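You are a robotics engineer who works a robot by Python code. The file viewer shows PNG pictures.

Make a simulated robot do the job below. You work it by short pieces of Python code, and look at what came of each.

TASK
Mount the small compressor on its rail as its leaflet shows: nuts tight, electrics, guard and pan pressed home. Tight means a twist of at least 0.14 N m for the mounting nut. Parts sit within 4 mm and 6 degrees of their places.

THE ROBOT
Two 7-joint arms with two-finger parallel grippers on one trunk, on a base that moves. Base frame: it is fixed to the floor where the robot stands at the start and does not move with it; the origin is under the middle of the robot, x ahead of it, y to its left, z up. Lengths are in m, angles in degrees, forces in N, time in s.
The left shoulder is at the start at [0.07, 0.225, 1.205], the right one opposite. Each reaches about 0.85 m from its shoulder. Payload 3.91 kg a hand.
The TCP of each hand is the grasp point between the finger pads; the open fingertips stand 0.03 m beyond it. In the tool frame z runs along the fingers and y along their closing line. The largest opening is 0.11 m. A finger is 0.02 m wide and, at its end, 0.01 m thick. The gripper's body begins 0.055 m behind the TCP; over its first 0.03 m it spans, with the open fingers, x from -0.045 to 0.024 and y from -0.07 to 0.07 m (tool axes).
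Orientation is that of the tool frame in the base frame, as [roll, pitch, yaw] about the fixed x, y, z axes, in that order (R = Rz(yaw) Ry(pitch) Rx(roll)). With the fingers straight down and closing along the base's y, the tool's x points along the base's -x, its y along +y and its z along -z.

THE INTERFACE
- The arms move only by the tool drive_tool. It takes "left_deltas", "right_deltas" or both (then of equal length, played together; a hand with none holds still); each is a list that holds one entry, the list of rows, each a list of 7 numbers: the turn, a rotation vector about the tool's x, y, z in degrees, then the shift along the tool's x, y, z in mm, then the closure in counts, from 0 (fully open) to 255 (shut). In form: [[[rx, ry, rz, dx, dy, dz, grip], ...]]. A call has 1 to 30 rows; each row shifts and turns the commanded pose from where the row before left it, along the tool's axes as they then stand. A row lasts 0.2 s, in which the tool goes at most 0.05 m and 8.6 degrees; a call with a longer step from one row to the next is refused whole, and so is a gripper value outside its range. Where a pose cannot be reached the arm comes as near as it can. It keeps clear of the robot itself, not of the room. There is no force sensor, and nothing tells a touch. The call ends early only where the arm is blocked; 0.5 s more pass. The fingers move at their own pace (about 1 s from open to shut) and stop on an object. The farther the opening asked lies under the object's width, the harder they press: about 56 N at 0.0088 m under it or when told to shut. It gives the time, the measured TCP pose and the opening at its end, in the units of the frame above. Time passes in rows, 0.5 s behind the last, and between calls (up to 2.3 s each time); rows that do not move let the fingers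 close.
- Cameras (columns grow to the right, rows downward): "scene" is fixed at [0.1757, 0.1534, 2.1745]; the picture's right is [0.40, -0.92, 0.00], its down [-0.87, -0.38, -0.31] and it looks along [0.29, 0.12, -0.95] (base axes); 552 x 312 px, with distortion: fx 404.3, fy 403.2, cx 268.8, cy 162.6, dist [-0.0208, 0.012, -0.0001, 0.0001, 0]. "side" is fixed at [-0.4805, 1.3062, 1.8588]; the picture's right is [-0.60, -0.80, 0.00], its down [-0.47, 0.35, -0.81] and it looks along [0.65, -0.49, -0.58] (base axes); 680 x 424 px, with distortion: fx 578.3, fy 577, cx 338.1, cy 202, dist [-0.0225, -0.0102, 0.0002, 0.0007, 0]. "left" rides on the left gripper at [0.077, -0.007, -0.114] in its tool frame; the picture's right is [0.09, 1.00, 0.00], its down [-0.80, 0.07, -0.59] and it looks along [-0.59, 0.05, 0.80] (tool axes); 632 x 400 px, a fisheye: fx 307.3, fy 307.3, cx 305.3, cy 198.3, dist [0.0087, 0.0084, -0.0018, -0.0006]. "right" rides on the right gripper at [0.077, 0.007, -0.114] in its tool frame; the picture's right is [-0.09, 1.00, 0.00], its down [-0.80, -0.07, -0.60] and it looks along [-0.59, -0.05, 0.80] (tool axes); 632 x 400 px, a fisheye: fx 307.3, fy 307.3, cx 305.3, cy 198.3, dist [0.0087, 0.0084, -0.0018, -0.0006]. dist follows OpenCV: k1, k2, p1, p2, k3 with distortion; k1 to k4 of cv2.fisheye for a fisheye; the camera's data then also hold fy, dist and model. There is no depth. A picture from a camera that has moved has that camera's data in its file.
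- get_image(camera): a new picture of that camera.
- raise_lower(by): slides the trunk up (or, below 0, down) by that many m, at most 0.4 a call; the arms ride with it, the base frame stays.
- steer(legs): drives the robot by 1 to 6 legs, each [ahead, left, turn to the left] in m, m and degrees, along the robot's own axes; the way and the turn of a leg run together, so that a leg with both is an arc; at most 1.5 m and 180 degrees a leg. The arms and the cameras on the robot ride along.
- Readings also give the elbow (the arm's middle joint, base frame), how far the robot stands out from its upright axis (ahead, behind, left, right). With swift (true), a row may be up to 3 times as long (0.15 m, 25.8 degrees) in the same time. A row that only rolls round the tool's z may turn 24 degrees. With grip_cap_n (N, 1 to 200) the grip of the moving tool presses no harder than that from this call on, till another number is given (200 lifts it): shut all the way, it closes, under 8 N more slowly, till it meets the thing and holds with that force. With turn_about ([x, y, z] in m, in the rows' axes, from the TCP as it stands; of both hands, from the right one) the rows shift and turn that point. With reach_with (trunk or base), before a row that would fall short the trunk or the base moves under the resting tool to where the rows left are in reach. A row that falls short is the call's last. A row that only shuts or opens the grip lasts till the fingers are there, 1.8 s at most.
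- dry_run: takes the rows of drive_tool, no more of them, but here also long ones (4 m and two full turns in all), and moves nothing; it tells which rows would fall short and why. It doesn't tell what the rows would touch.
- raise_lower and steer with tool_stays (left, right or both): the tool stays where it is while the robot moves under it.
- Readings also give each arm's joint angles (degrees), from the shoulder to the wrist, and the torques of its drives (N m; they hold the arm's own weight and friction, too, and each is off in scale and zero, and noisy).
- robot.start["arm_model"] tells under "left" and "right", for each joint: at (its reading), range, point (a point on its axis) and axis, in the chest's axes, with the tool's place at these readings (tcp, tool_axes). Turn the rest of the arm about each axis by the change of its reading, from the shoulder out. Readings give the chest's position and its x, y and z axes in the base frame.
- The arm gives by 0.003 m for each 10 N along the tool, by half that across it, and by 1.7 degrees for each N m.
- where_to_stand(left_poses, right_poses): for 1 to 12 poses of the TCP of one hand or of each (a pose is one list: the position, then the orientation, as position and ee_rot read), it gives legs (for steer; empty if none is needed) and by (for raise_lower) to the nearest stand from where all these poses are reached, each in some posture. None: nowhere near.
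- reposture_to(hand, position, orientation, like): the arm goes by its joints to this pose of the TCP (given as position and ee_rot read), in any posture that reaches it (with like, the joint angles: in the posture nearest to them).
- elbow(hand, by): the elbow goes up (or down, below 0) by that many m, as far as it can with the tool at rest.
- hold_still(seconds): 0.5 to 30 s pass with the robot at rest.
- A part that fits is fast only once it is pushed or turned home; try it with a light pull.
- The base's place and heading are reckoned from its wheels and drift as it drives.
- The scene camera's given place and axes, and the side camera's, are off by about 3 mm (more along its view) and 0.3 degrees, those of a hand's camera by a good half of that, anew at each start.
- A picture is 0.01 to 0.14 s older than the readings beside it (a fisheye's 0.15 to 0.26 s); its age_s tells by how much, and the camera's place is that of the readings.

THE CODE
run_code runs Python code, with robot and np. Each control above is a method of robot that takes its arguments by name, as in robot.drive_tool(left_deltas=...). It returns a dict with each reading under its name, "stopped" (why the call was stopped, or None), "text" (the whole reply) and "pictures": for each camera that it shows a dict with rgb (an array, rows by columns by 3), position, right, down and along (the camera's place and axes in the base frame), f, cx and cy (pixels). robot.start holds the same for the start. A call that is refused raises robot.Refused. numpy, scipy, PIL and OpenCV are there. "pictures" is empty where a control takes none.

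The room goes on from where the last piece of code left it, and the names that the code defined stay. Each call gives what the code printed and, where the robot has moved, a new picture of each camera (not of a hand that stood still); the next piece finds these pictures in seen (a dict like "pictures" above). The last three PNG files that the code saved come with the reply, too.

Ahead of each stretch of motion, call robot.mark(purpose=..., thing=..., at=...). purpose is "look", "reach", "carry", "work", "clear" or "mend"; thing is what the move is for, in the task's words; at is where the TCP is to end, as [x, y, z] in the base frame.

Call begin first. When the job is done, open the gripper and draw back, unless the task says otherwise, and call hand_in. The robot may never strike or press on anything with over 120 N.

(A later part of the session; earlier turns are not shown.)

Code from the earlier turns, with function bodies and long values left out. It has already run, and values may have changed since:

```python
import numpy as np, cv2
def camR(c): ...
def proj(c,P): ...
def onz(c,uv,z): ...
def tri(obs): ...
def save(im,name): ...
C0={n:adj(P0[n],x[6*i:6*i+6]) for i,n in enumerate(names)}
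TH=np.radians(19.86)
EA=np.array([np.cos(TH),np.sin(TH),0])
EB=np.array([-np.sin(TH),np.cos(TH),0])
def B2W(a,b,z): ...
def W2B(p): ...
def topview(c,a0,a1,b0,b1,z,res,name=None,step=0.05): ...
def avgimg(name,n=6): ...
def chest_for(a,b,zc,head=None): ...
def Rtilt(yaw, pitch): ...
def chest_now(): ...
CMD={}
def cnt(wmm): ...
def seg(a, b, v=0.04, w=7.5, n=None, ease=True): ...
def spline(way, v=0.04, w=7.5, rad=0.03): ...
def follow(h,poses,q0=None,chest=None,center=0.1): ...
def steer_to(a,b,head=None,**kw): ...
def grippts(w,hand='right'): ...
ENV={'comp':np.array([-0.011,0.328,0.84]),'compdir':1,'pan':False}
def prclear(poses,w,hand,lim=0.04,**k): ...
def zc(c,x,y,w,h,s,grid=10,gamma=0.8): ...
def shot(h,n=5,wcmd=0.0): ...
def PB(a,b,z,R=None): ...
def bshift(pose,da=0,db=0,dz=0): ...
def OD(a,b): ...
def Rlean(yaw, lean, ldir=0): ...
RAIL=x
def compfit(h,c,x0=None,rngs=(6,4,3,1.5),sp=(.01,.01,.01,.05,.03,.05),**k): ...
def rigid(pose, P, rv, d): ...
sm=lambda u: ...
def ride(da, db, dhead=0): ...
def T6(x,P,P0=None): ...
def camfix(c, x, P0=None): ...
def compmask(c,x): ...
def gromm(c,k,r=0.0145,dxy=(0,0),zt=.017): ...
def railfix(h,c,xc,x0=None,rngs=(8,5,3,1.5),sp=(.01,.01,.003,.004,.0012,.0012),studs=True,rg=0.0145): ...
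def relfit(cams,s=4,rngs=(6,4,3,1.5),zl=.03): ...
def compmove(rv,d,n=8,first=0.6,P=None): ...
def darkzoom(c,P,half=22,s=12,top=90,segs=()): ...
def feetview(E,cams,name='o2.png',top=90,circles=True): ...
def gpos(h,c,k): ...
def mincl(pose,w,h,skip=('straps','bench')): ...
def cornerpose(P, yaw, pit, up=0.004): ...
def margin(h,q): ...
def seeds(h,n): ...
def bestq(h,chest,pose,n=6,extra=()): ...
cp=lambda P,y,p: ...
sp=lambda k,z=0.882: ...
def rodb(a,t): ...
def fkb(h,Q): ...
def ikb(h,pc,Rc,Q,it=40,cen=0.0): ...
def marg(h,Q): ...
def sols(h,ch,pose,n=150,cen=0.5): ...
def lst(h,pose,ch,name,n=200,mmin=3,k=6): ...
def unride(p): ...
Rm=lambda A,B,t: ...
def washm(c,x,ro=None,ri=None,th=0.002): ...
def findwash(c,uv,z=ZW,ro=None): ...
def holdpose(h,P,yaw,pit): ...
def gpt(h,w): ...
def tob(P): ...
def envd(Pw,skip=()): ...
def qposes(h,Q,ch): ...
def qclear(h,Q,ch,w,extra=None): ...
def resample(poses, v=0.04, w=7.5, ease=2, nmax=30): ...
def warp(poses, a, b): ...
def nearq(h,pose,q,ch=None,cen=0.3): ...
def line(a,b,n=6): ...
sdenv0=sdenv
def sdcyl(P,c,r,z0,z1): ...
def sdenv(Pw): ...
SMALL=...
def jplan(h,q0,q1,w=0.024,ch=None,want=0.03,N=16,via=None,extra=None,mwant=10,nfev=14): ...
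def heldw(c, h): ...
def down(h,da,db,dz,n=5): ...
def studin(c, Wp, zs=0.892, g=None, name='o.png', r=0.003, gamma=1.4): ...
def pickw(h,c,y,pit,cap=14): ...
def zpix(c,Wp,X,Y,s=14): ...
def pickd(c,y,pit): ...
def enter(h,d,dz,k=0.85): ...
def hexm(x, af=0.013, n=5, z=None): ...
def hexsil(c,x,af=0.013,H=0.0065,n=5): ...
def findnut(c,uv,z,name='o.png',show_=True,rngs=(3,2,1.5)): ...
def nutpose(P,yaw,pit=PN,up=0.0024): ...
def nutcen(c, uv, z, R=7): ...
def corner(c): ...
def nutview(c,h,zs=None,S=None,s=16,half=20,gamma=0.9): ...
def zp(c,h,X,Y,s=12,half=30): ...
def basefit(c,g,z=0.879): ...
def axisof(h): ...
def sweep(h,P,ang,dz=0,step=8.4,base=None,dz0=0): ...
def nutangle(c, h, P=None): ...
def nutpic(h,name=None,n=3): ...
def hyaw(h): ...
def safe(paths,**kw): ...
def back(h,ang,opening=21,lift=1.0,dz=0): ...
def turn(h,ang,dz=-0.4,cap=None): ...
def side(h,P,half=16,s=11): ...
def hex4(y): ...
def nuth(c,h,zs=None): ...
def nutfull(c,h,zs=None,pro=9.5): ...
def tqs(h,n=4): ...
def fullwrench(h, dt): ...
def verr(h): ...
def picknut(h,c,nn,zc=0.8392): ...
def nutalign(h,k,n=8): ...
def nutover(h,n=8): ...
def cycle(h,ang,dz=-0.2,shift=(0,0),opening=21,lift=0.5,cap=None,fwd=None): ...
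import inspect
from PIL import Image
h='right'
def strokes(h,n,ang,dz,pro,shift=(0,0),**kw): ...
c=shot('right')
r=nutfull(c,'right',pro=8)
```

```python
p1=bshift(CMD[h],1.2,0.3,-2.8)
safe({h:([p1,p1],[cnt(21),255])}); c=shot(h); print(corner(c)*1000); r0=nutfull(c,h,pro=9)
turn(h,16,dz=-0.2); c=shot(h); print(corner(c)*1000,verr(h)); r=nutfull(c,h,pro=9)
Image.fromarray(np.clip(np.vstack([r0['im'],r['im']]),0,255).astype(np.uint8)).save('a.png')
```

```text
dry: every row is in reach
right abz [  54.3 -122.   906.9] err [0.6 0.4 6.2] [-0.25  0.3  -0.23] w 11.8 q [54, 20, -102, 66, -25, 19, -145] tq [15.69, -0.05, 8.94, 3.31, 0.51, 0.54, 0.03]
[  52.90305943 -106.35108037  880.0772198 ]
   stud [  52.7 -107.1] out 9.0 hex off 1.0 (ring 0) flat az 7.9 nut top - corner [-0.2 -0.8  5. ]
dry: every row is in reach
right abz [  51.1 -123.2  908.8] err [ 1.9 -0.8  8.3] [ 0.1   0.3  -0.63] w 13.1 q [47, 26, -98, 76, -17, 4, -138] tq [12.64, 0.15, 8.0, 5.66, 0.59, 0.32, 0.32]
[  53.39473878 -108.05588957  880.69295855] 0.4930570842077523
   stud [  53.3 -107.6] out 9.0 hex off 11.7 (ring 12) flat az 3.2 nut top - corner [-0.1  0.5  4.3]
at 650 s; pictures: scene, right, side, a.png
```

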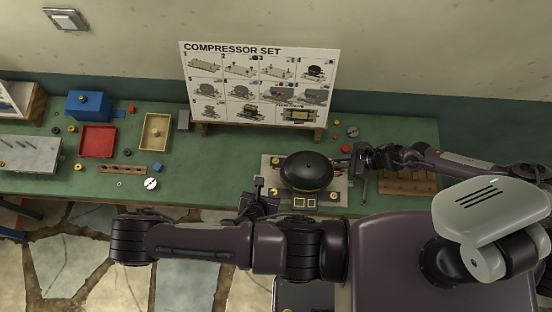

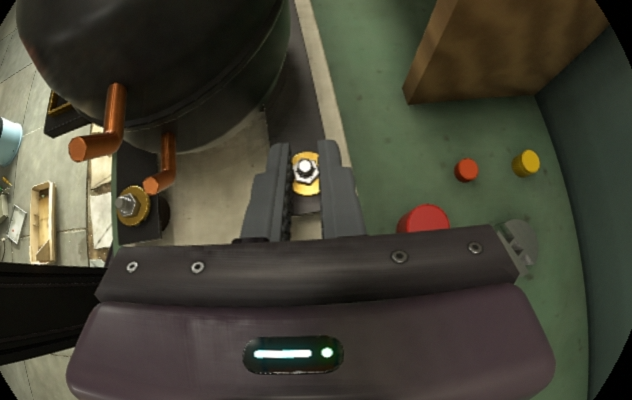

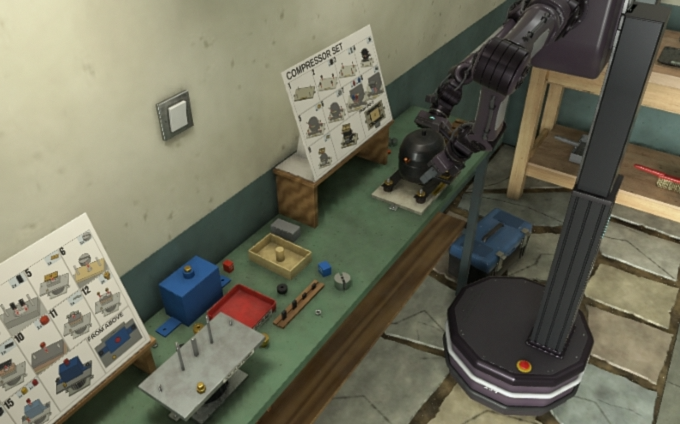

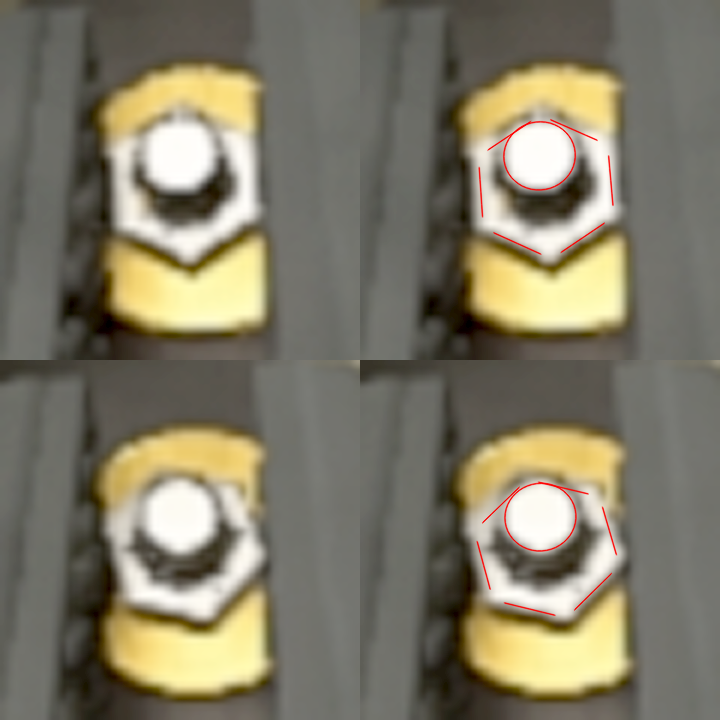

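```python
print({k:v for k,v in robot.start.items() if k in('left_position','right_position','left_ee_rot','right_ee_rot','left_joint angles','right_joint angles','chest position','trunk travel left (down, up)')})
print(EA,EB,B2W(0,0,0))
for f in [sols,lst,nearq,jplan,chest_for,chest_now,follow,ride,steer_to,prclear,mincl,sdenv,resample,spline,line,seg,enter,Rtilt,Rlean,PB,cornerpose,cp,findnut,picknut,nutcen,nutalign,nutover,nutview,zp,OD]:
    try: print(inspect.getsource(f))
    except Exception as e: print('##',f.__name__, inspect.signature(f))
```

```text
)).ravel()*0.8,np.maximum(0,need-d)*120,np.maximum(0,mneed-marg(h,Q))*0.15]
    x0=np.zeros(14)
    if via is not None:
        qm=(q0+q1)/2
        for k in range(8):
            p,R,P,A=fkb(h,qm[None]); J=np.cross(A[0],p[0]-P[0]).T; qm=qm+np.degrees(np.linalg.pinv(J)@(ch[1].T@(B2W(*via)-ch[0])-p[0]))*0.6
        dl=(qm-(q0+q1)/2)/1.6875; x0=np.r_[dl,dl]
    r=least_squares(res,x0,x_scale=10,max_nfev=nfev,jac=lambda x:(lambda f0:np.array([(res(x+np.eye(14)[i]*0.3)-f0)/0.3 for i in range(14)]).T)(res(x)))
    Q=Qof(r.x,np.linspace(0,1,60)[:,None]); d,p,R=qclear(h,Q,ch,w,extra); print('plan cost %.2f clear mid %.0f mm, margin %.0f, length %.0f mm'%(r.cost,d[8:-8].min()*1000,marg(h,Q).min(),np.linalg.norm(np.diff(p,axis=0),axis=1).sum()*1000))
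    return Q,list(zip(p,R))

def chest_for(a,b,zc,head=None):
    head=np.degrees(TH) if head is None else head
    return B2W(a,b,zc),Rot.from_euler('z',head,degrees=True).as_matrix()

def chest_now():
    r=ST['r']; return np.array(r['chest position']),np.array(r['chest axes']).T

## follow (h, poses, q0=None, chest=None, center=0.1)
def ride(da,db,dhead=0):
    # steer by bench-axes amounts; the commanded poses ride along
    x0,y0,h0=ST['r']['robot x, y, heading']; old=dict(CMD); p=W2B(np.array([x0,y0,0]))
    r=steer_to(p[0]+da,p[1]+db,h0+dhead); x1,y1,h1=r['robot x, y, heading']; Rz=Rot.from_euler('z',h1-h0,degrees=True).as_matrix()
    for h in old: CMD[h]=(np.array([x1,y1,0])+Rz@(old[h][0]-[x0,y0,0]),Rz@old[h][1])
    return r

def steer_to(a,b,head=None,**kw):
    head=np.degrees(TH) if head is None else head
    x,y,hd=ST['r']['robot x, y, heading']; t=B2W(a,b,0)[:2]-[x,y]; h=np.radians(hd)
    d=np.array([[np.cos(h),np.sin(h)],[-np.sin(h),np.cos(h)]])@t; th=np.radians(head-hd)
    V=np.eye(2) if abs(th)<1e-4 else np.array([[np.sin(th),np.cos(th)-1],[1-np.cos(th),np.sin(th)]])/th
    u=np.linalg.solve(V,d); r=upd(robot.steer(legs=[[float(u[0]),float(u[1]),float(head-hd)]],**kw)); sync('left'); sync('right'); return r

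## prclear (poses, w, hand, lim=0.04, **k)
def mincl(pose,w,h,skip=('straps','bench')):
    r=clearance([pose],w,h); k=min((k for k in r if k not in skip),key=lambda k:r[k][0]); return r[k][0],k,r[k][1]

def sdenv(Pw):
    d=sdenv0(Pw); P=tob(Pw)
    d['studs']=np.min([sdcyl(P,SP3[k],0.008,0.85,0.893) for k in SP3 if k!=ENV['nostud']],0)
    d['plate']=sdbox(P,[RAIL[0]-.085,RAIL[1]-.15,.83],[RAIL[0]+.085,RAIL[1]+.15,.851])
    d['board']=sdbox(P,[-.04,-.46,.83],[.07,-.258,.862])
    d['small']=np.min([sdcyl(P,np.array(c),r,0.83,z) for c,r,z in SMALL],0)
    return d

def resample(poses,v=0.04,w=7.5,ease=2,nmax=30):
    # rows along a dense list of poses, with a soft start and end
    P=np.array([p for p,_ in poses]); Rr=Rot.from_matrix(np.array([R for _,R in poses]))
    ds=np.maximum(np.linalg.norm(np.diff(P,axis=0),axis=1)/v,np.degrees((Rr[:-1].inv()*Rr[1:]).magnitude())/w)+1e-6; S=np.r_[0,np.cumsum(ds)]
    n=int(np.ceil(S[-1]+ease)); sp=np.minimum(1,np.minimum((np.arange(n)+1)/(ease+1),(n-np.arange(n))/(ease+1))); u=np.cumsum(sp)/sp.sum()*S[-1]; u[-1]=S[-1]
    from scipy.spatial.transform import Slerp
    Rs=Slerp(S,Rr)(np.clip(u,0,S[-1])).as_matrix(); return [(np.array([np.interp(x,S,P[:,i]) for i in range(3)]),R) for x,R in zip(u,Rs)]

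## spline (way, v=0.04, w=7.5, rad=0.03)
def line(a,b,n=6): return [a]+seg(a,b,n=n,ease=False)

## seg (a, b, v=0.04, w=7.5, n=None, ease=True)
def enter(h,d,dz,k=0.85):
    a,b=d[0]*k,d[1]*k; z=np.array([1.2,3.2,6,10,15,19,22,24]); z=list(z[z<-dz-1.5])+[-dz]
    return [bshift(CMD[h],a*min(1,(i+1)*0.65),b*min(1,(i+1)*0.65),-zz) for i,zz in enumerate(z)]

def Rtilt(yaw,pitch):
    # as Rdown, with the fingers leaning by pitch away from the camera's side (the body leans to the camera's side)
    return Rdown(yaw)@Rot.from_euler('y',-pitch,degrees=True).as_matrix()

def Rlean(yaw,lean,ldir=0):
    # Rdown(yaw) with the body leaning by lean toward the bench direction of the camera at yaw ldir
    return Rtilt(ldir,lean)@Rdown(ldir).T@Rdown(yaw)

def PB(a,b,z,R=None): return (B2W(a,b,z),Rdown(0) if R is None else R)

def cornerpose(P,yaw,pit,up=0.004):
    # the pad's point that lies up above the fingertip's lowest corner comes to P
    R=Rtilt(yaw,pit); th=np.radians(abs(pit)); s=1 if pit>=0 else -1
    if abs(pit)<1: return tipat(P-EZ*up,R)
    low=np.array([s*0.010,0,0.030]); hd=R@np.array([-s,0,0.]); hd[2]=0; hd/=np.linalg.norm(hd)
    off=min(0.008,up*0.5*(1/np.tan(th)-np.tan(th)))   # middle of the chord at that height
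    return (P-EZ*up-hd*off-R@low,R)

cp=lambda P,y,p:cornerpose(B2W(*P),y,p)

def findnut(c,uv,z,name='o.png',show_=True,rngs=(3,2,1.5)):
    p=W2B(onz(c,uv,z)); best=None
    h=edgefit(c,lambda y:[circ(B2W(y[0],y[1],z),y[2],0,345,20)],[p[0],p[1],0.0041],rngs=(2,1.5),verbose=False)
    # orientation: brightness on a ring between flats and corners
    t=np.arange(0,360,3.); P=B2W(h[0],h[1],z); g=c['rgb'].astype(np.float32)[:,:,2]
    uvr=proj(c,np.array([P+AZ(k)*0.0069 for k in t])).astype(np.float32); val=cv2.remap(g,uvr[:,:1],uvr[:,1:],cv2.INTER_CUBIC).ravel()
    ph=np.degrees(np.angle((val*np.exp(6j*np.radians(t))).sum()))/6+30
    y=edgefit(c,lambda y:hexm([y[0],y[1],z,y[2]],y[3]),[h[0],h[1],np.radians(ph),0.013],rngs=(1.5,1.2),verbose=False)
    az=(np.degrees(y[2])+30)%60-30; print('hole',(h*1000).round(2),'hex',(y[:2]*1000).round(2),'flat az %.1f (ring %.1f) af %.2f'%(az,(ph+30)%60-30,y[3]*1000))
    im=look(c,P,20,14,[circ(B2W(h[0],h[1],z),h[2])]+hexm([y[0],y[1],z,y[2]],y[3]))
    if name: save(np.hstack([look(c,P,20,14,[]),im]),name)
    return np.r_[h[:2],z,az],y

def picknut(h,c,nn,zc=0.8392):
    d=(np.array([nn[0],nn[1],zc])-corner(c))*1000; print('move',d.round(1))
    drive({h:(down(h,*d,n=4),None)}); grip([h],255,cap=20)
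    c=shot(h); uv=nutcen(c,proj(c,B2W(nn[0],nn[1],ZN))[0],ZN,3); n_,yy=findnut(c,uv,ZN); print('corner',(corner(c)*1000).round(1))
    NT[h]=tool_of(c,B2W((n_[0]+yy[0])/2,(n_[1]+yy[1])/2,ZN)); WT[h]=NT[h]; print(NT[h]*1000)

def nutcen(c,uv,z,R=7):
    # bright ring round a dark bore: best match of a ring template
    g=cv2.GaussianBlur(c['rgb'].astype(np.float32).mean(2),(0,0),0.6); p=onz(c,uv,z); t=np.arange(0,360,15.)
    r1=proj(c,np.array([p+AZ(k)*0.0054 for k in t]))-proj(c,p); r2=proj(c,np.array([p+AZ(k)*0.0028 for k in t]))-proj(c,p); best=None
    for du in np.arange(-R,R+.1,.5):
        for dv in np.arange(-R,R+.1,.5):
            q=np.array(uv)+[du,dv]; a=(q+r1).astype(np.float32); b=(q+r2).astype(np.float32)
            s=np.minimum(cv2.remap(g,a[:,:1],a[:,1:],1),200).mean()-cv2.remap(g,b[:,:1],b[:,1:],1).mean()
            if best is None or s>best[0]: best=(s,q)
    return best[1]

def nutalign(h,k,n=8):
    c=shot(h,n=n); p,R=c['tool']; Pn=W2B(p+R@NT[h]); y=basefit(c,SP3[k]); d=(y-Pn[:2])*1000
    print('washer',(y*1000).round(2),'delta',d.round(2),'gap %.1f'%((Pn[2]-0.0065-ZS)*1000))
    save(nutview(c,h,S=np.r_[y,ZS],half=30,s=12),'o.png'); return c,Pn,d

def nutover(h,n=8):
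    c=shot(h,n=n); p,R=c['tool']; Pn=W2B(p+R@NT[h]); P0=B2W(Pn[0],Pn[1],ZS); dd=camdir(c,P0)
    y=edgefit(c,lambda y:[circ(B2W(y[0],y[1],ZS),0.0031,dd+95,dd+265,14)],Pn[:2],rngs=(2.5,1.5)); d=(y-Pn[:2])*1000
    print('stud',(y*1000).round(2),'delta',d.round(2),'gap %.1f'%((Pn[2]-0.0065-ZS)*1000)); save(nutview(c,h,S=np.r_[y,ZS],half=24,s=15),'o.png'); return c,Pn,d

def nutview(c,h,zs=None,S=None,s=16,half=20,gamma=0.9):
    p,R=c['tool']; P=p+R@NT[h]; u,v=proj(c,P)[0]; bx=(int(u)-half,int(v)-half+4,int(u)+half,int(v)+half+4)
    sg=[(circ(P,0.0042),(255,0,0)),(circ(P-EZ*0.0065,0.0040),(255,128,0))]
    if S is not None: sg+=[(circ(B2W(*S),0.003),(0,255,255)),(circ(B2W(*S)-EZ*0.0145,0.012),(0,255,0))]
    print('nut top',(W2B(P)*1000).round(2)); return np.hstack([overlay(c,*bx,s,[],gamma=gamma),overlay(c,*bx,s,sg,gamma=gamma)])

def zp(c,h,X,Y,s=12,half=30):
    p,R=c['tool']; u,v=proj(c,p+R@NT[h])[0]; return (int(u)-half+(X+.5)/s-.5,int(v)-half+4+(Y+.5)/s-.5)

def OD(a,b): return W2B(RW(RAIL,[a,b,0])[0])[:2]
at 650 s; pictures: none, as the robot has not moved
```

```python
print({k:v for k,v in robot.start.items() if k in('left_position','right_position','left_ee_rot','right_ee_rot','left_joint angles','right_joint angles','chest position','trunk travel left (down, up)')})
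print(EA,EB,B2W(0,0,0),np.degrees(TH))
print(ENV,SMALL)
```

```text
{'left_position': [0.3279, 0.3931, 1.212], 'left_ee_rot': [180.0, 0.0, -180.0], 'left_joint angles': [15.5, 144.0, 2.3, 114.3, -83.8, 56.1, 110.9], 'right_position': [0.4434, -0.0191, 1.1932], 'right_ee_rot': [-179.9, -0.1, 180.0], 'right_joint angles': [162.8, 2.2, -137.8, 97.9, -34.9, 66.7, -172.1], 'trunk travel left (down, up)': [-0.7, 0.24], 'chest position': [0.0036, 0.002, 1.2047]}
[0.94052553 0.33972302 0.        ] [-0.33972302  0.94052553  0.        ] [0.5741672  0.19796758 0.        ] 19.86
## clearance (poses, w, hand, skip=())
## sdenv (Pw)
## Rdown (yaw)
{'comp': array([ 0.0005, -0.008 ,  0.8675]), 'compdir': 1, 'pan': False, 'yaw': 180.5, 'nostud': 'BR'} [((0.116, -0.146), 0.017, 0.868), ((0.165, -0.112), 0.009, 0.855), ((0.22, -0.117), 0.011, 0.862), ((0.183, -0.176), 0.023, 0.872)]
at 650 s; pictures: none, as the robot has not moved
```

```python
def cal(name,n=8):
    c=dict(C0[name]); c['rgb']=avgimg(name,n)['rgb']; return c
cs=cal('scene'); cd=cal('side')
topview(cs,-0.13,0.29,0.33,1.0,0.845,0.0005,'a.png')
save(zc(cd,150,200,220,150,7),'b.png')
save(zc(cs,50,85,150,115,10),'c.png')
```

```text
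at 650 s; pictures: a.png, b.png, c.png
```

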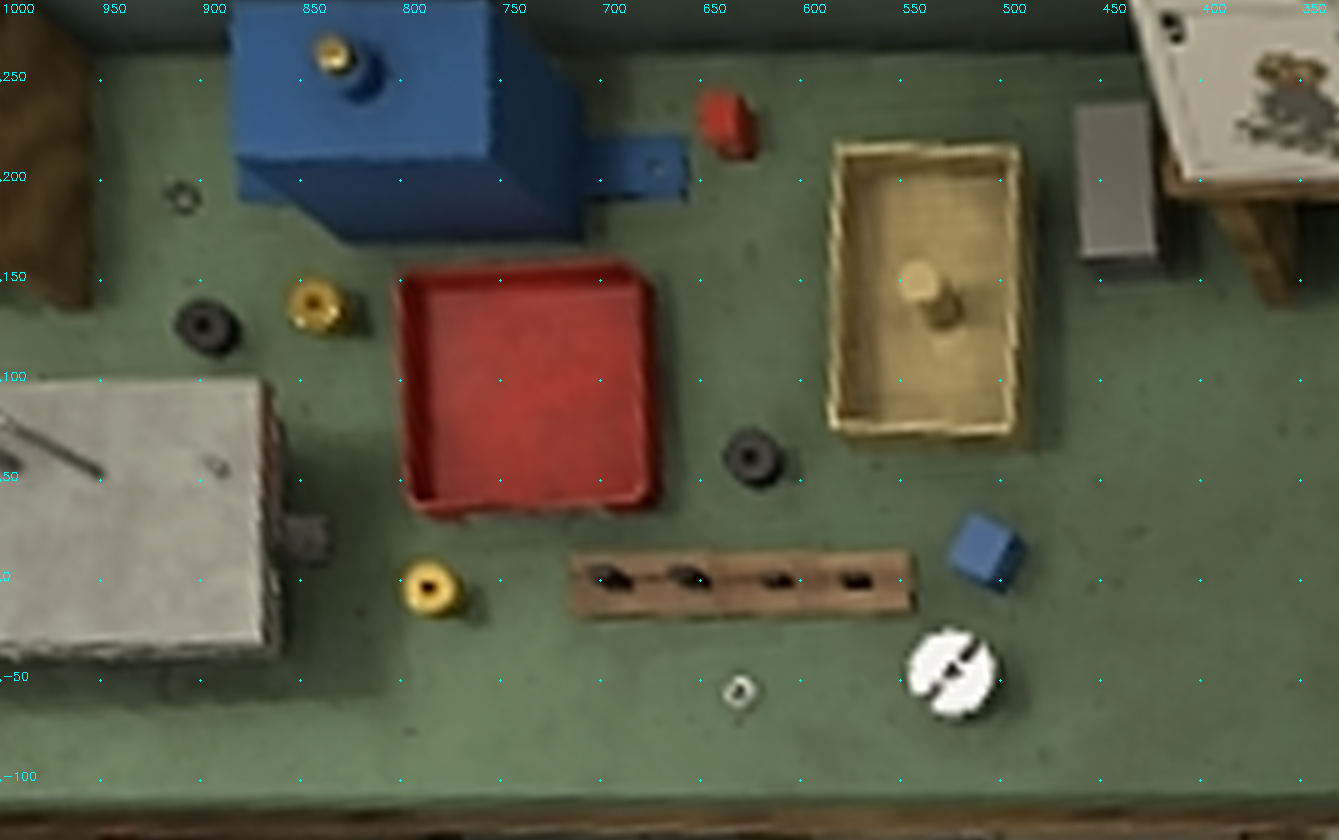

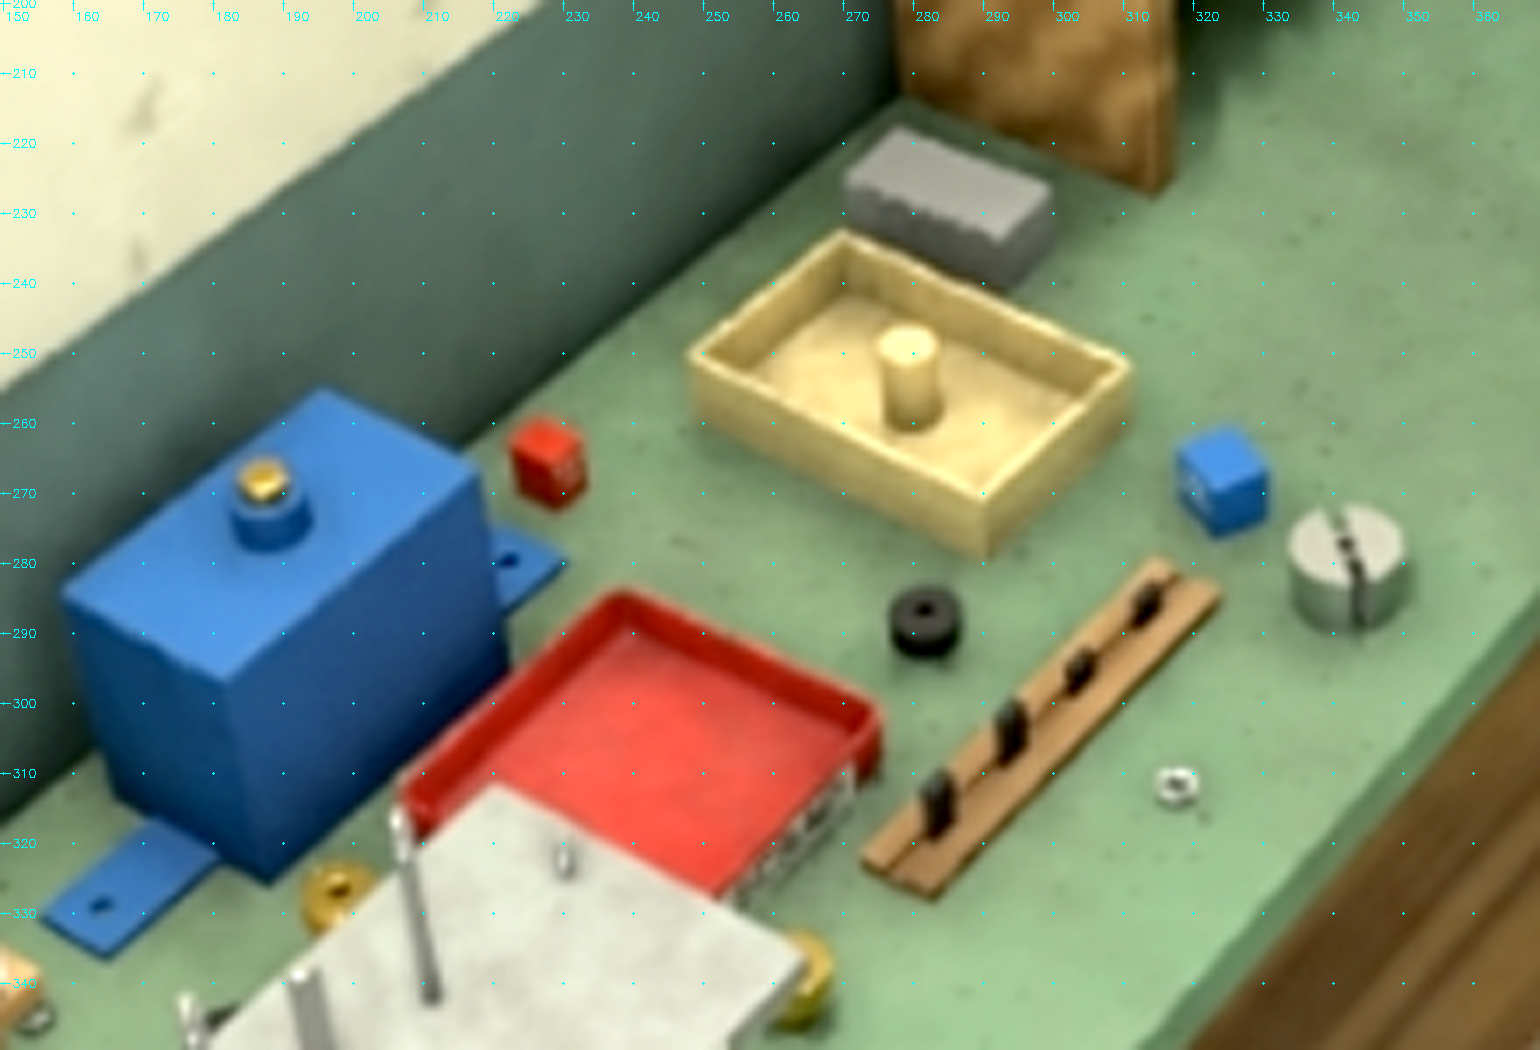

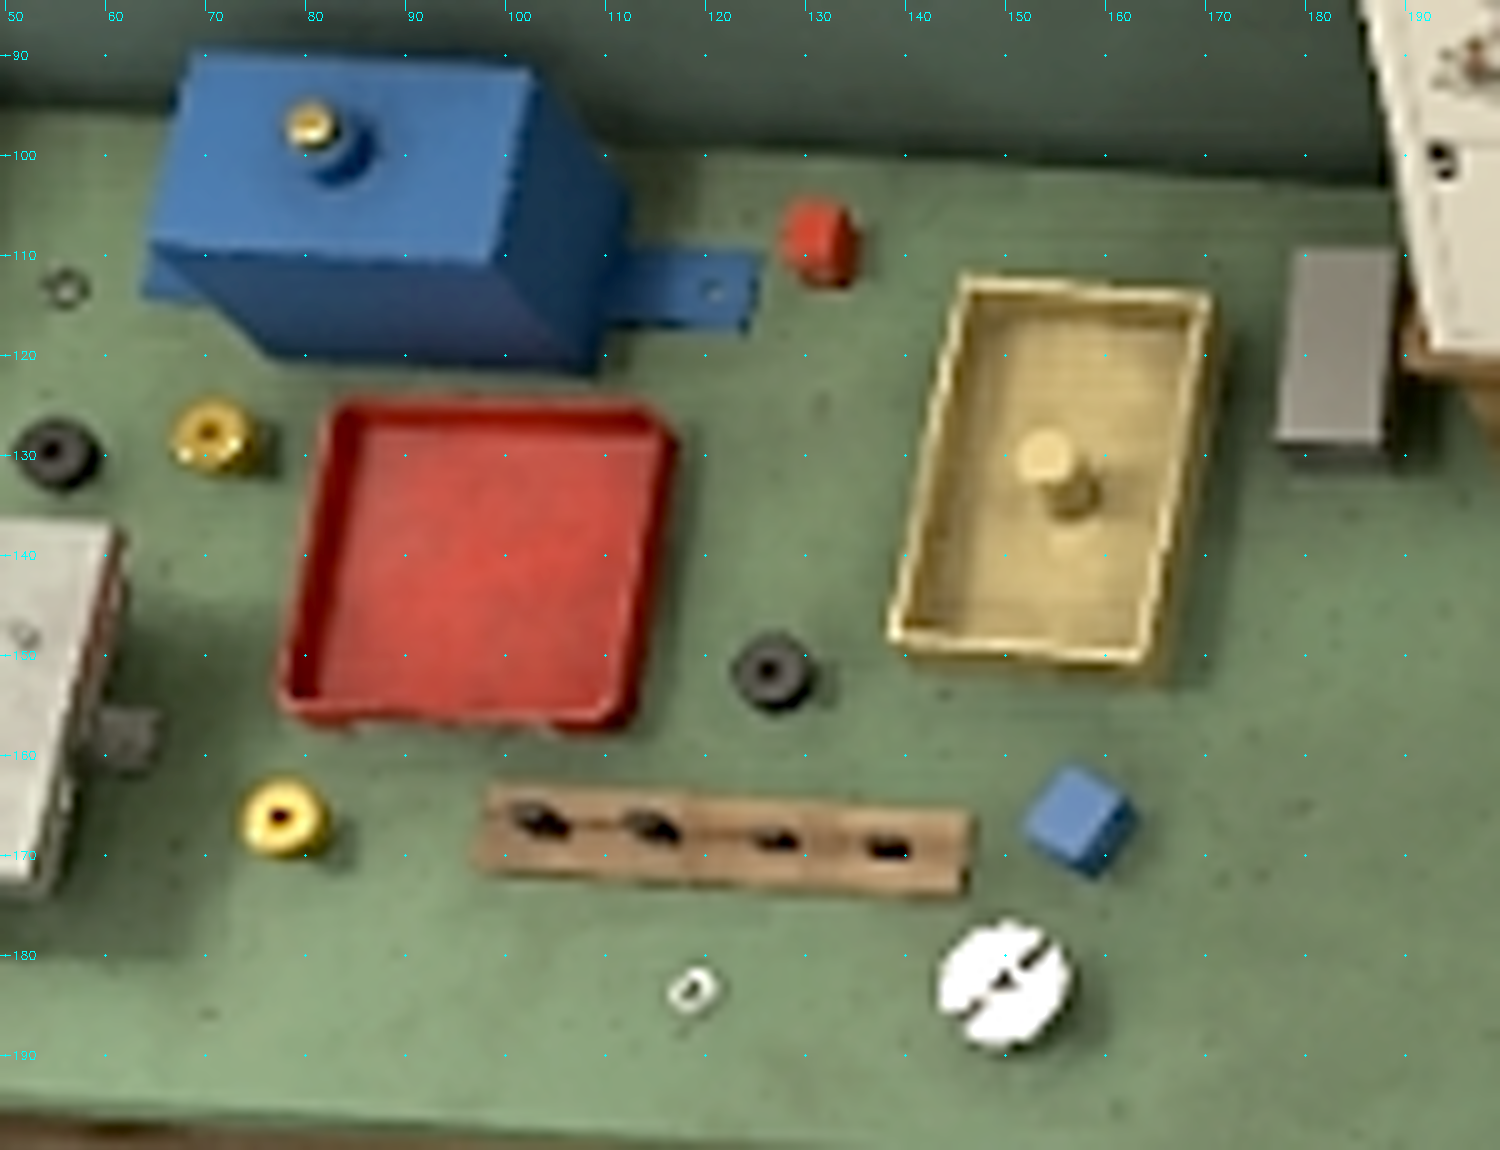

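```python
save(zc(cd,0,200,290,224,5),'b.png')
save(zc(cs,0,60,100,135,9),'c.png')
def T(us,ud):
    r=tri([(cs,np.array(us,float)),(cd,np.array(ud,float))]); 
    return r
for us,ud in [((68.7,89.7),(158.5,284.3)),((102.5,91.3),(195.8,255)),((98.7,110.6),(217.7,266.8)),((64.4,108.7),(181,297)),((60.6,136.7),(220.3,311.5)),((53,173),(264.5,336.5)),((80.5,97),(187,268))]:
    r=T(us,ud); print(r if not isinstance(r,tuple) else ((W2B(r[0])*1000).round(),r[1:]))
```

```text
(array([243., 830., 937.]), ([[0.1, 0.2], [-0.2, -0.1]],))
(array([244., 710., 938.]), ([[0.1, 0.2], [-0.3, -0.2]],))
(array([172., 710., 935.]), ([[-0.0, -0.0], [0.0, 0.0]],))
(array([171., 829., 936.]), ([[-0.0, -0.0], [0.1, 0.0]],))
(array([ 67., 815., 940.]), ([[0.0, 0.1], [-0.1, -0.1]],))
(array([-56., 814., 936.]), ([[-0.1, -0.6], [0.9, 0.5]],))
(array([207., 770., 960.]), ([[-0.0, -0.0], [0.0, 0.0]],))
at 650 s; pictures: b.png, c.png
```

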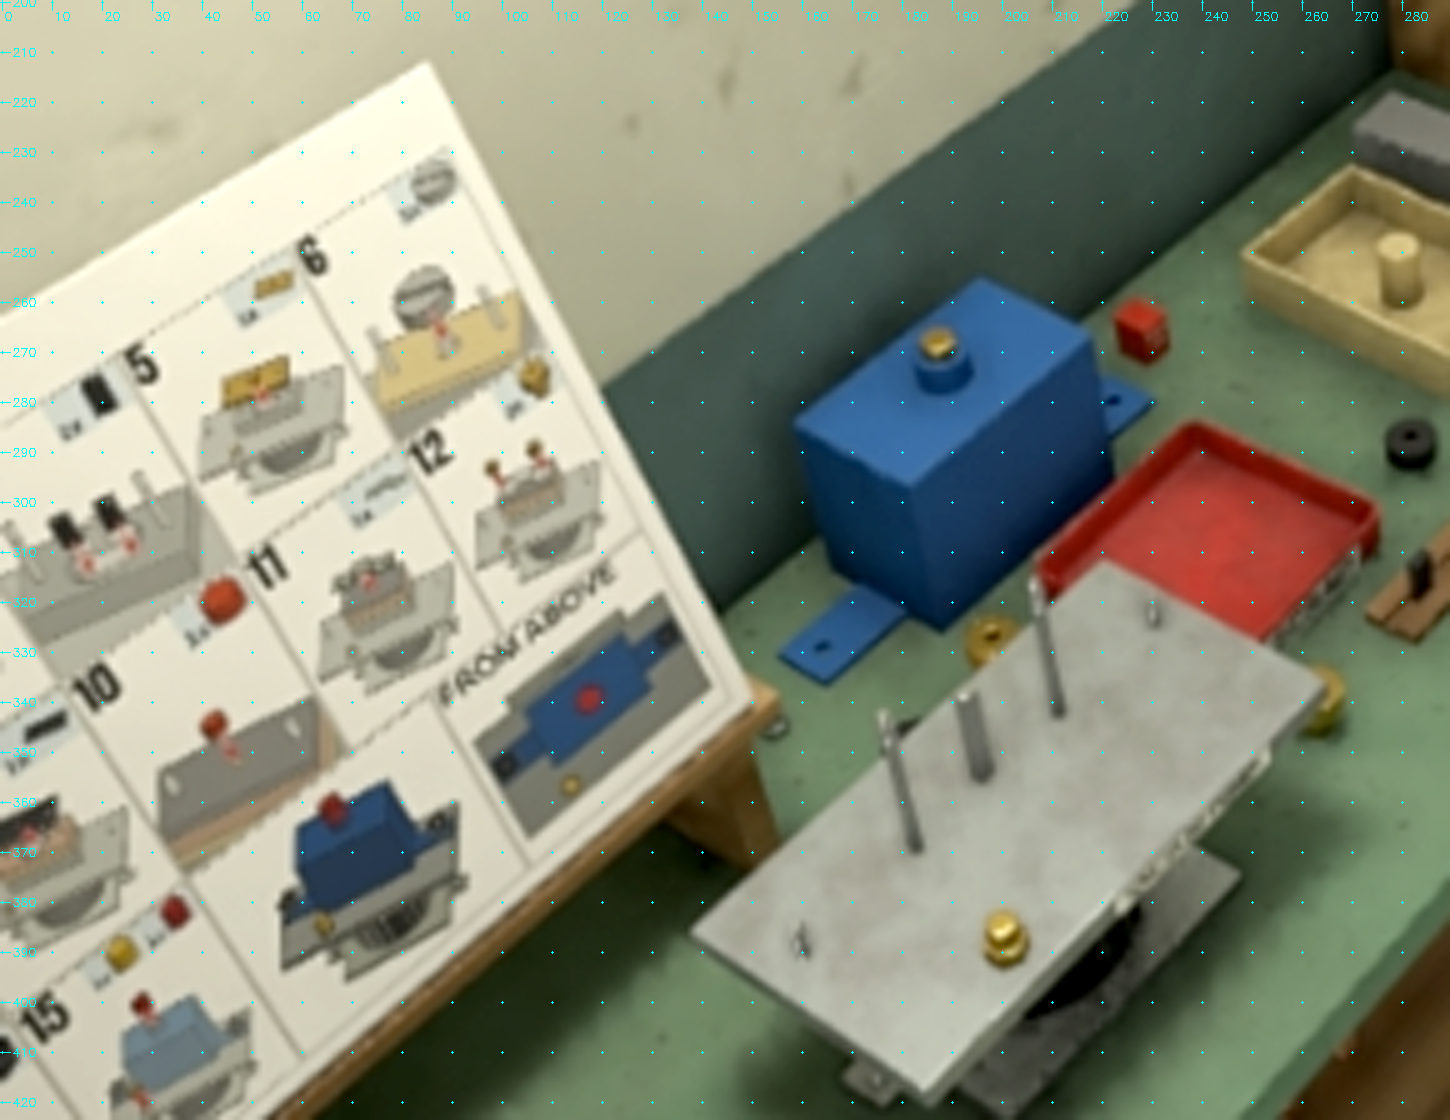

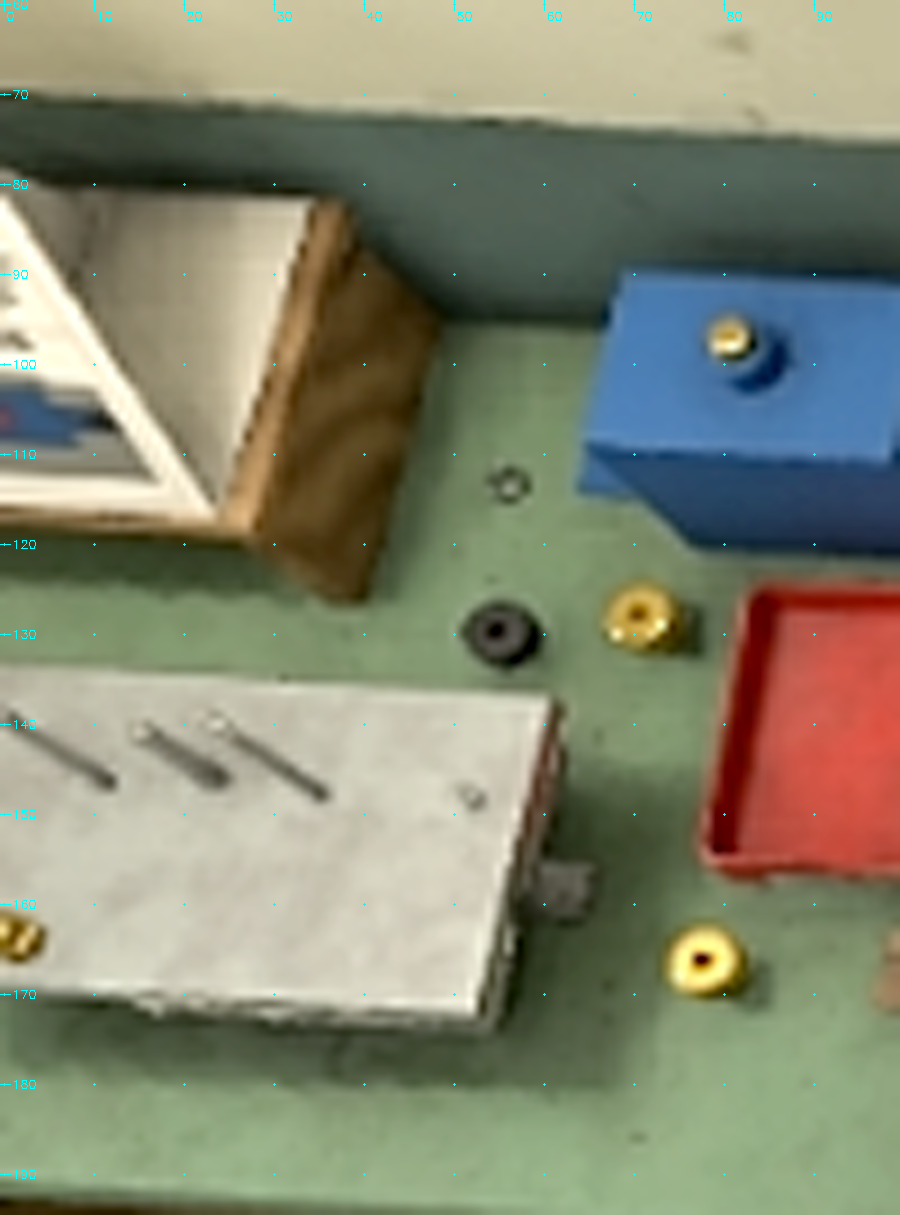

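```python
for us,ud in [((23.5,139.5),(206.5,316.5)),((35.7,148),(211,342.5)),((15.5,141),(192.5,339)),((12,146.5),(182.5,369.5)),((27.5,118),(155,339)),((23.5,117),(150,340)),((51,147.5),(230,320)),((56,113.2),(154,344.5)),((55,129.7),(180,345)),((70.5,128),(197.5,327.5)),((118.7,183.4),(317.7,311.5))]:
    r=T(us,ud); print((W2B(r[0])*1000).round(),r[1:])
print((W2B(onz(cs,(40.3,126.3),0.840))*1000).round(),(W2B(onz(cs,(48.5,95),0.840))*1000).round(),(W2B(onz(cs,(37.5,82),0.985))*1000).round())
for n_,p in dict(N3=(-.055,.630),N4=(.192,.908),wall=(.265,.9),box=(.171,.83)).items(): print(n_,OD(*p))
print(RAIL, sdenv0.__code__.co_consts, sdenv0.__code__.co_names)
g=grippts(0.022,'left'); 
for k,v in g.items(): print(k,len(v),v.min(0).round(3),v.max(0).round(3))
```

```text
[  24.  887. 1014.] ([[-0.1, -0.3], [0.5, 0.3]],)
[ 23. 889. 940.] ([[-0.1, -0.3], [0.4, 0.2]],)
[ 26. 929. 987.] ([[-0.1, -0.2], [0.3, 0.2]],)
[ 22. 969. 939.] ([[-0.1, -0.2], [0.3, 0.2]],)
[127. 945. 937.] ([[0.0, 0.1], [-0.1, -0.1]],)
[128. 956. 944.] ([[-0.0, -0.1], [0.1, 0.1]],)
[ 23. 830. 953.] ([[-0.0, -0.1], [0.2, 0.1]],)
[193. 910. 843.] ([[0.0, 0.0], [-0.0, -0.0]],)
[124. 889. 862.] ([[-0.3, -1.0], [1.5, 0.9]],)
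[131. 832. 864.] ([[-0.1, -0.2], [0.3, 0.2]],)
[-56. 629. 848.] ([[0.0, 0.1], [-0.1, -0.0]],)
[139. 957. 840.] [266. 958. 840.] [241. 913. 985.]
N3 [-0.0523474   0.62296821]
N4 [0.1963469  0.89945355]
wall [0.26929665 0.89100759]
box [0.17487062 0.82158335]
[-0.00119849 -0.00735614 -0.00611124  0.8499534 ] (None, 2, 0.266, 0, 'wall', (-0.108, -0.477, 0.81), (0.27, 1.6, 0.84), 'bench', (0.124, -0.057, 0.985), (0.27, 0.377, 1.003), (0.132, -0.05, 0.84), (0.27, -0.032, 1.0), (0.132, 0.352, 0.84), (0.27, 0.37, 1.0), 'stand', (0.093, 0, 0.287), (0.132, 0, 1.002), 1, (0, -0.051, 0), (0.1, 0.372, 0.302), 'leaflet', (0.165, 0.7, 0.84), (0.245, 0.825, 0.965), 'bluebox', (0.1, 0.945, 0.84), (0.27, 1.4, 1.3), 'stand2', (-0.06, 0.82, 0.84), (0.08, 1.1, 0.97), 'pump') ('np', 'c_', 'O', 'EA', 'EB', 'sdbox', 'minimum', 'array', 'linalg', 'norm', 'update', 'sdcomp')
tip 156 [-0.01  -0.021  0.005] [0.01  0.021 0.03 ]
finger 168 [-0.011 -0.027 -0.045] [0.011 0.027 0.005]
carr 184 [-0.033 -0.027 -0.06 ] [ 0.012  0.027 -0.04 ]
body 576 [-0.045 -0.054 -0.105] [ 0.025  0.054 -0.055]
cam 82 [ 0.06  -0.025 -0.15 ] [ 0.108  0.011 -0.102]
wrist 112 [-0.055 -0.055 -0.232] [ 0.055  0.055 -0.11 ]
at 650 s; pictures: none, as the robot has not moved
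```

```python
def ray(c,uv):
    p=onz(c,uv,0.0); o=np.array(c['position']); return o,(p-o)/np.linalg.norm(p-o)
o,d=ray(cd,(85.3,212)); t=(0.956-W2B(o)[1])/(d@EB); print('leaflet 2 top',W2B(o+t*d), W2B(onz(cs,(37.5,82),0.94)))
for nm,us,ud in [('pan a+b+',(145.7,112.3),(248,250.3)),('pan a+b-',(170.7,114),(270,232.5)),('pan a-b-',(164,150.3),(311.3,251.8)),('pan a-b+',(138.3,148.5),(290,271)),('knob',(154,130.3),(279.3,248.7)),
  ('guard a+b+',(179,109.3),(270.3,225)),('guard a+b-',(189.2,109.5),(278,217.6)),('guard a-b-',(187.5,128.7),(299.7,226)),('guard a-b+',(177.2,128.3),(292.3,233.5)),
  ('rotor',(149.8,182.7),(341.9,277.3)),('red',(130.6,107.5),(227.5,262.3)),('blue',(156.7,165.8),(324.3,264.7)),('vane1',(102,166),(283.5,310.5)),('tray',(115,126),(238.5,284)),('bk',(126.3,151.5),(281.8,286.7))]:
    r=T(us,ud); print(nm,(W2B(r[0])*1000).round(),r[1:])
```

```text
Traceback (most recent call last):
  File "code224", line 2, in ray
    p=onz(c,uv,0.0); o=np.array(c['position']); return o,(p-o)/np.linalg.norm(p-o)
  File "code224", line 2, in ray
    p=onz(c,uv,0.0); o=np.array(c['position']); return o,(p-o)/np.linalg.norm(p-o)
  File "code224", line 2, in ray
    p=onz(c,uv,0.0); o=np.array(c['position']); return o,(p-o)/np.linalg.norm(p-o)
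RecursionError: maximum recursion depth exceeded
at 650 s; pictures: none, as the robot has not moved
```

```python
import dis,gc,types
print([f for f in gc.get_objects() if isinstance(f,types.FunctionType) and f.__name__=='ray'])
users=[k for k,v in list(globals().items()) if isinstance(v,types.FunctionType) and 'ray' in v.__code__.co_names]; print(users)
def ops(f): print(f.__name__,' '.join((i.argrepr or i.opname) for i in dis.get_instructions(f) if i.opname not in('RESUME','PUSH_NULL','PRECALL')))
ops(onz); ops(tri); ops(proj)
print({k:v for k,v in C0['scene'].items() if k!='rgb'}); print({k:v for k,v in shot('right',n=1).items() if k!='rgb'})
```

```text
[<function ray at 0x7ff87bc25080>]
['onz', 'tri']
onz ray + NULL c, uv CALL r, c 'position' BINARY_SUBSCR r, z c 'position' BINARY_SUBSCR 2 BINARY_SUBSCR - * r 2 BINARY_SUBSCR / + RETURN_VALUE
tri np zeros (3, 3) CALL A np zeros 3 CALL b obs GET_ITER to L2 UNPACK_SEQUENCE c, uv ray + NULL c, uv CALL r np eye 3 CALL np outer r, r CALL - M, A M += A, b M, c 'position' BINARY_SUBSCR @ += b to L1 END_FOR POP_TOP np linalg solve + NULL|self A, b CALL p p, obs GET_ITER c uv SWAP BUILD_LIST SWAP GET_ITER to L4 UNPACK_SEQUENCE c, uv np round proj + NULL c, p CALL 0 BINARY_SUBSCR uv - 1 CALL tolist + NULL|self CALL LIST_APPEND to L3 END_FOR POP_TOP SWAP uv c BUILD_TUPLE RETURN_VALUE SWAP POP_TOP SWAP uv c RERAISE
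proj np atleast_2d np asarray P float CALL CALL P, P c 'position' BINARY_SUBSCR - camR + NULL c CALL T @ q np asarray c 'dist' BINARY_SUBSCR CALL d c 'model' BINARY_SUBSCR 'fisheye' bool(==) to L1 np hypot q None None BUILD_SLICE 0 BUILD_TUPLE BINARY_SUBSCR q None None BUILD_SLICE 1 BUILD_TUPLE BINARY_SUBSCR CALL r np arctan2 r, q None None BUILD_SLICE 2 BUILD_TUPLE BINARY_SUBSCR CALL th th 1 d 0 BINARY_SUBSCR th 2 ** * + d 1 BINARY_SUBSCR th 4 ** * + d 2 BINARY_SUBSCR th 6 ** * + d 3 BINARY_SUBSCR th 8 ** * + * td td np maximum r 1e-12 CALL / s, q None None BUILD_SLICE 0 BUILD_TUPLE BINARY_SUBSCR s * x, q None None BUILD_SLICE 1 BUILD_TUPLE BINARY_SUBSCR s * y to L2 q None None BUILD_SLICE 0 BUILD_TUPLE BINARY_SUBSCR q None None BUILD_SLICE 2 BUILD_TUPLE BINARY_SUBSCR / x0, q None None BUILD_SLICE 1 BUILD_TUPLE BINARY_SUBSCR q None None BUILD_SLICE 2 BUILD_TUPLE BINARY_SUBSCR / y0, x0 x0 * y0, y0 * + r2 1 d 0 BINARY_SUBSCR r2 * + d 1 BINARY_SUBSCR r2 * r2 * + d 4 BINARY_SUBSCR r2 3 ** * + k x0, k * 2 d 2 BINARY_SUBSCR * x0 * y0 * + d 3 BINARY_SUBSCR r2 2 x0 * x0 * + * + x, y0 k * d 2 BINARY_SUBSCR r2 2 y0 * y0 * + * + 2 d 3 BINARY_SUBSCR * x0 * y0 * + y np stack c 'f' BINARY_SUBSCR x * c 'cx' BINARY_SUBSCR + c 'fy' BINARY_SUBSCR y * c 'cy' BINARY_SUBSCR + BUILD_LIST 1 CALL RETURN_VALUE
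{'position': array([0.17538633, 0.15351444, 2.17870859]), 'right': array([ 0.40278073, -0.91532751,  0.00115375]), 'down': array([-0.86789962, -0.38229621, -0.31722678]), 'along': array([ 0.2907991 ,  0.12676051, -0.9483971 ]), 'f': 404.3, 'cx': 268.8, 'cy': 162.6, 'fy': 403.2, 'dist': array([-0.0208,  0.012 , -0.0001,  0.0001,  0.    ]), 'model': 'radial', 'age_s': 0.112}
{'position': array([0.67645066, 0.06902768, 1.04188697]), 'right': array([ 0.98830928,  0.14034492, -0.05827793]), 'down': array([ 0.12594956, -0.97110344, -0.20268683]), 'along': array([-0.08510288,  0.19313602, -0.97754512]), 'f': 307.3, 'cx': 305.3, 'cy': 198.3, 'fy': 307.3, 'dist': array([ 0.0087,  0.0084, -0.0018, -0.0006]), 'model': 'fisheye', 'age_s': 0.225, 'tool': (array([0.66401814, 0.09906501, 0.90815033]), array([[-0.13653191,  0.98026955, -0.14293584],
       [ 0.65276784,  0.19755693,  0.73134493],
       [ 0.74515313,  0.006548  , -0.66686126]])), 'hand': 'right', 'p1': array([0.66393629, 0.09863001, 0.90750066]), 'p2': array([0.6641, 0.0995, 0.9088]), 'cmd': (array([0.6620445 , 0.09962305, 0.90047316]), array([[-0.1260708 ,  0.98209049, -0.14001581],
       [ 0.6571468 ,  0.18840986,  0.72983546],
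       [ 0.74314483,  0.        , -0.66913061]])), 'w': 0.0131}
at 650 s; pictures: none, as the robot has not moved
```

```python
def ray(c,uv):
    Rm=camR(c); o=np.asarray(c['position'],float); uv=np.asarray(uv,float); x=np.array([(uv[0]-c['cx'])/c['f'],(uv[1]-c['cy'])/c['fy']])
    def dirof(x):
        if c['model']=='fisheye':
            t=np.hypot(*x); v=np.r_[x*(np.sin(t)/t if t>1e-9 else 1),np.cos(t)]
        else: v=np.r_[x,1.]
        v=np.linalg.solve(Rm,v); return v/np.linalg.norm(v)
    for k in range(12):
        e=uv-proj(c,o+dirof(x))[0]; x=x+e/[c['f'],c['fy']]
        if np.abs(e).max()<1e-4: break
    return dirof(x)
print(proj(cs,onz(cs,(68.7,89.7),0.9)), (W2B(T((68.7,89.7),(158.5,284.3))[0])*1000).round(1)); c=shot('right',n=1); print(proj(c,onz(c,(30,40),0.85)))
d=ray(cd,(85.3,212)); o=cd['position']; t=(0.956-W2B(o)[1])/(d@EB); print('leaflet 2 top',W2B(o+t*d), W2B(onz(cs,(37.5,82),0.94)))
for nm,us,ud in [('pan a+b+',(145.7,112.3),(248,250.3)),('pan a+b-',(170.7,114),(270,232.5)),('pan a-b-',(164,150.3),(311.3,251.8)),('pan a-b+',(138.3,148.5),(290,271)),('knob',(154,130.3),(279.3,248.7)),
  ('guard a+b+',(179,109.3),(270.3,225)),('guard a+b-',(189.2,109.5),(278,217.6)),('guard a-b-',(187.5,128.7),(299.7,226)),('guard a-b+',(177.2,128.3),(292.3,233.5)),
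  ('rotor',(149.8,182.7),(341.9,277.3)),('red',(130.6,107.5),(227.5,262.3)),('blue',(156.7,165.8),(324.3,264.7)),('vane1',(102,166),(283.5,310.5)),('tray',(115,126),(238.5,284)),('bk',(126.3,151.5),(281.8,286.7))]:
    r=T(us,ud); print(nm,(W2B(r[0])*1000).round(),r[1:])
```

```text
[[68.70000003 89.70000001]] [242.7 829.5 937. ]
[[30.00000167 40.00000096]]
leaflet 2 top [0.21908094 0.956      1.23143263] [0.26438348 0.94416692 0.94      ]
pan a+b+ [205. 572. 872.] ([[0.0, 0.1], [-0.1, -0.1]],)
pan a+b- [204. 482. 872.] ([[0.0, 0.1], [-0.2, -0.1]],)
pan a-b- [ 65. 485. 872.] ([[0.1, 0.3], [-0.3, -0.2]],)
pan a-b+ [ 66. 575. 873.] ([[0.0, 0.1], [-0.2, -0.1]],)
knob [135. 529. 880.] ([[0.0, 0.0], [-0.0, -0.0]],)
guard a+b+ [225. 455. 871.] ([[0.0, 0.2], [-0.2, -0.1]],)
guard a+b- [226. 419. 872.] ([[0.0, 0.1], [-0.1, -0.0]],)
guard a-b- [153. 415. 872.] ([[-0.0, -0.1], [0.2, 0.1]],)
guard a-b+ [151. 452. 871.] ([[0.0, 0.0], [-0.0, -0.0]],)
rotor [-51. 517. 867.] ([[0.0, 0.0], [-0.0, -0.0]],)
red [223. 632. 866.] ([[0.0, 0.1], [-0.1, -0.1]],)
blue [ 10. 503. 867.] ([[-0.0, -0.1], [0.2, 0.1]],)
vane1 [ -4. 689. 872.] ([[-0.1, -0.4], [0.5, 0.3]],)
tray [148. 675. 864.] ([[0.0, 0.1], [-0.1, -0.1]],)
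bk [ 57. 620. 859.] ([[-0.0, -0.0], [0.0, 0.0]],)
at 650 s; pictures: none, as the robot has not moved
```

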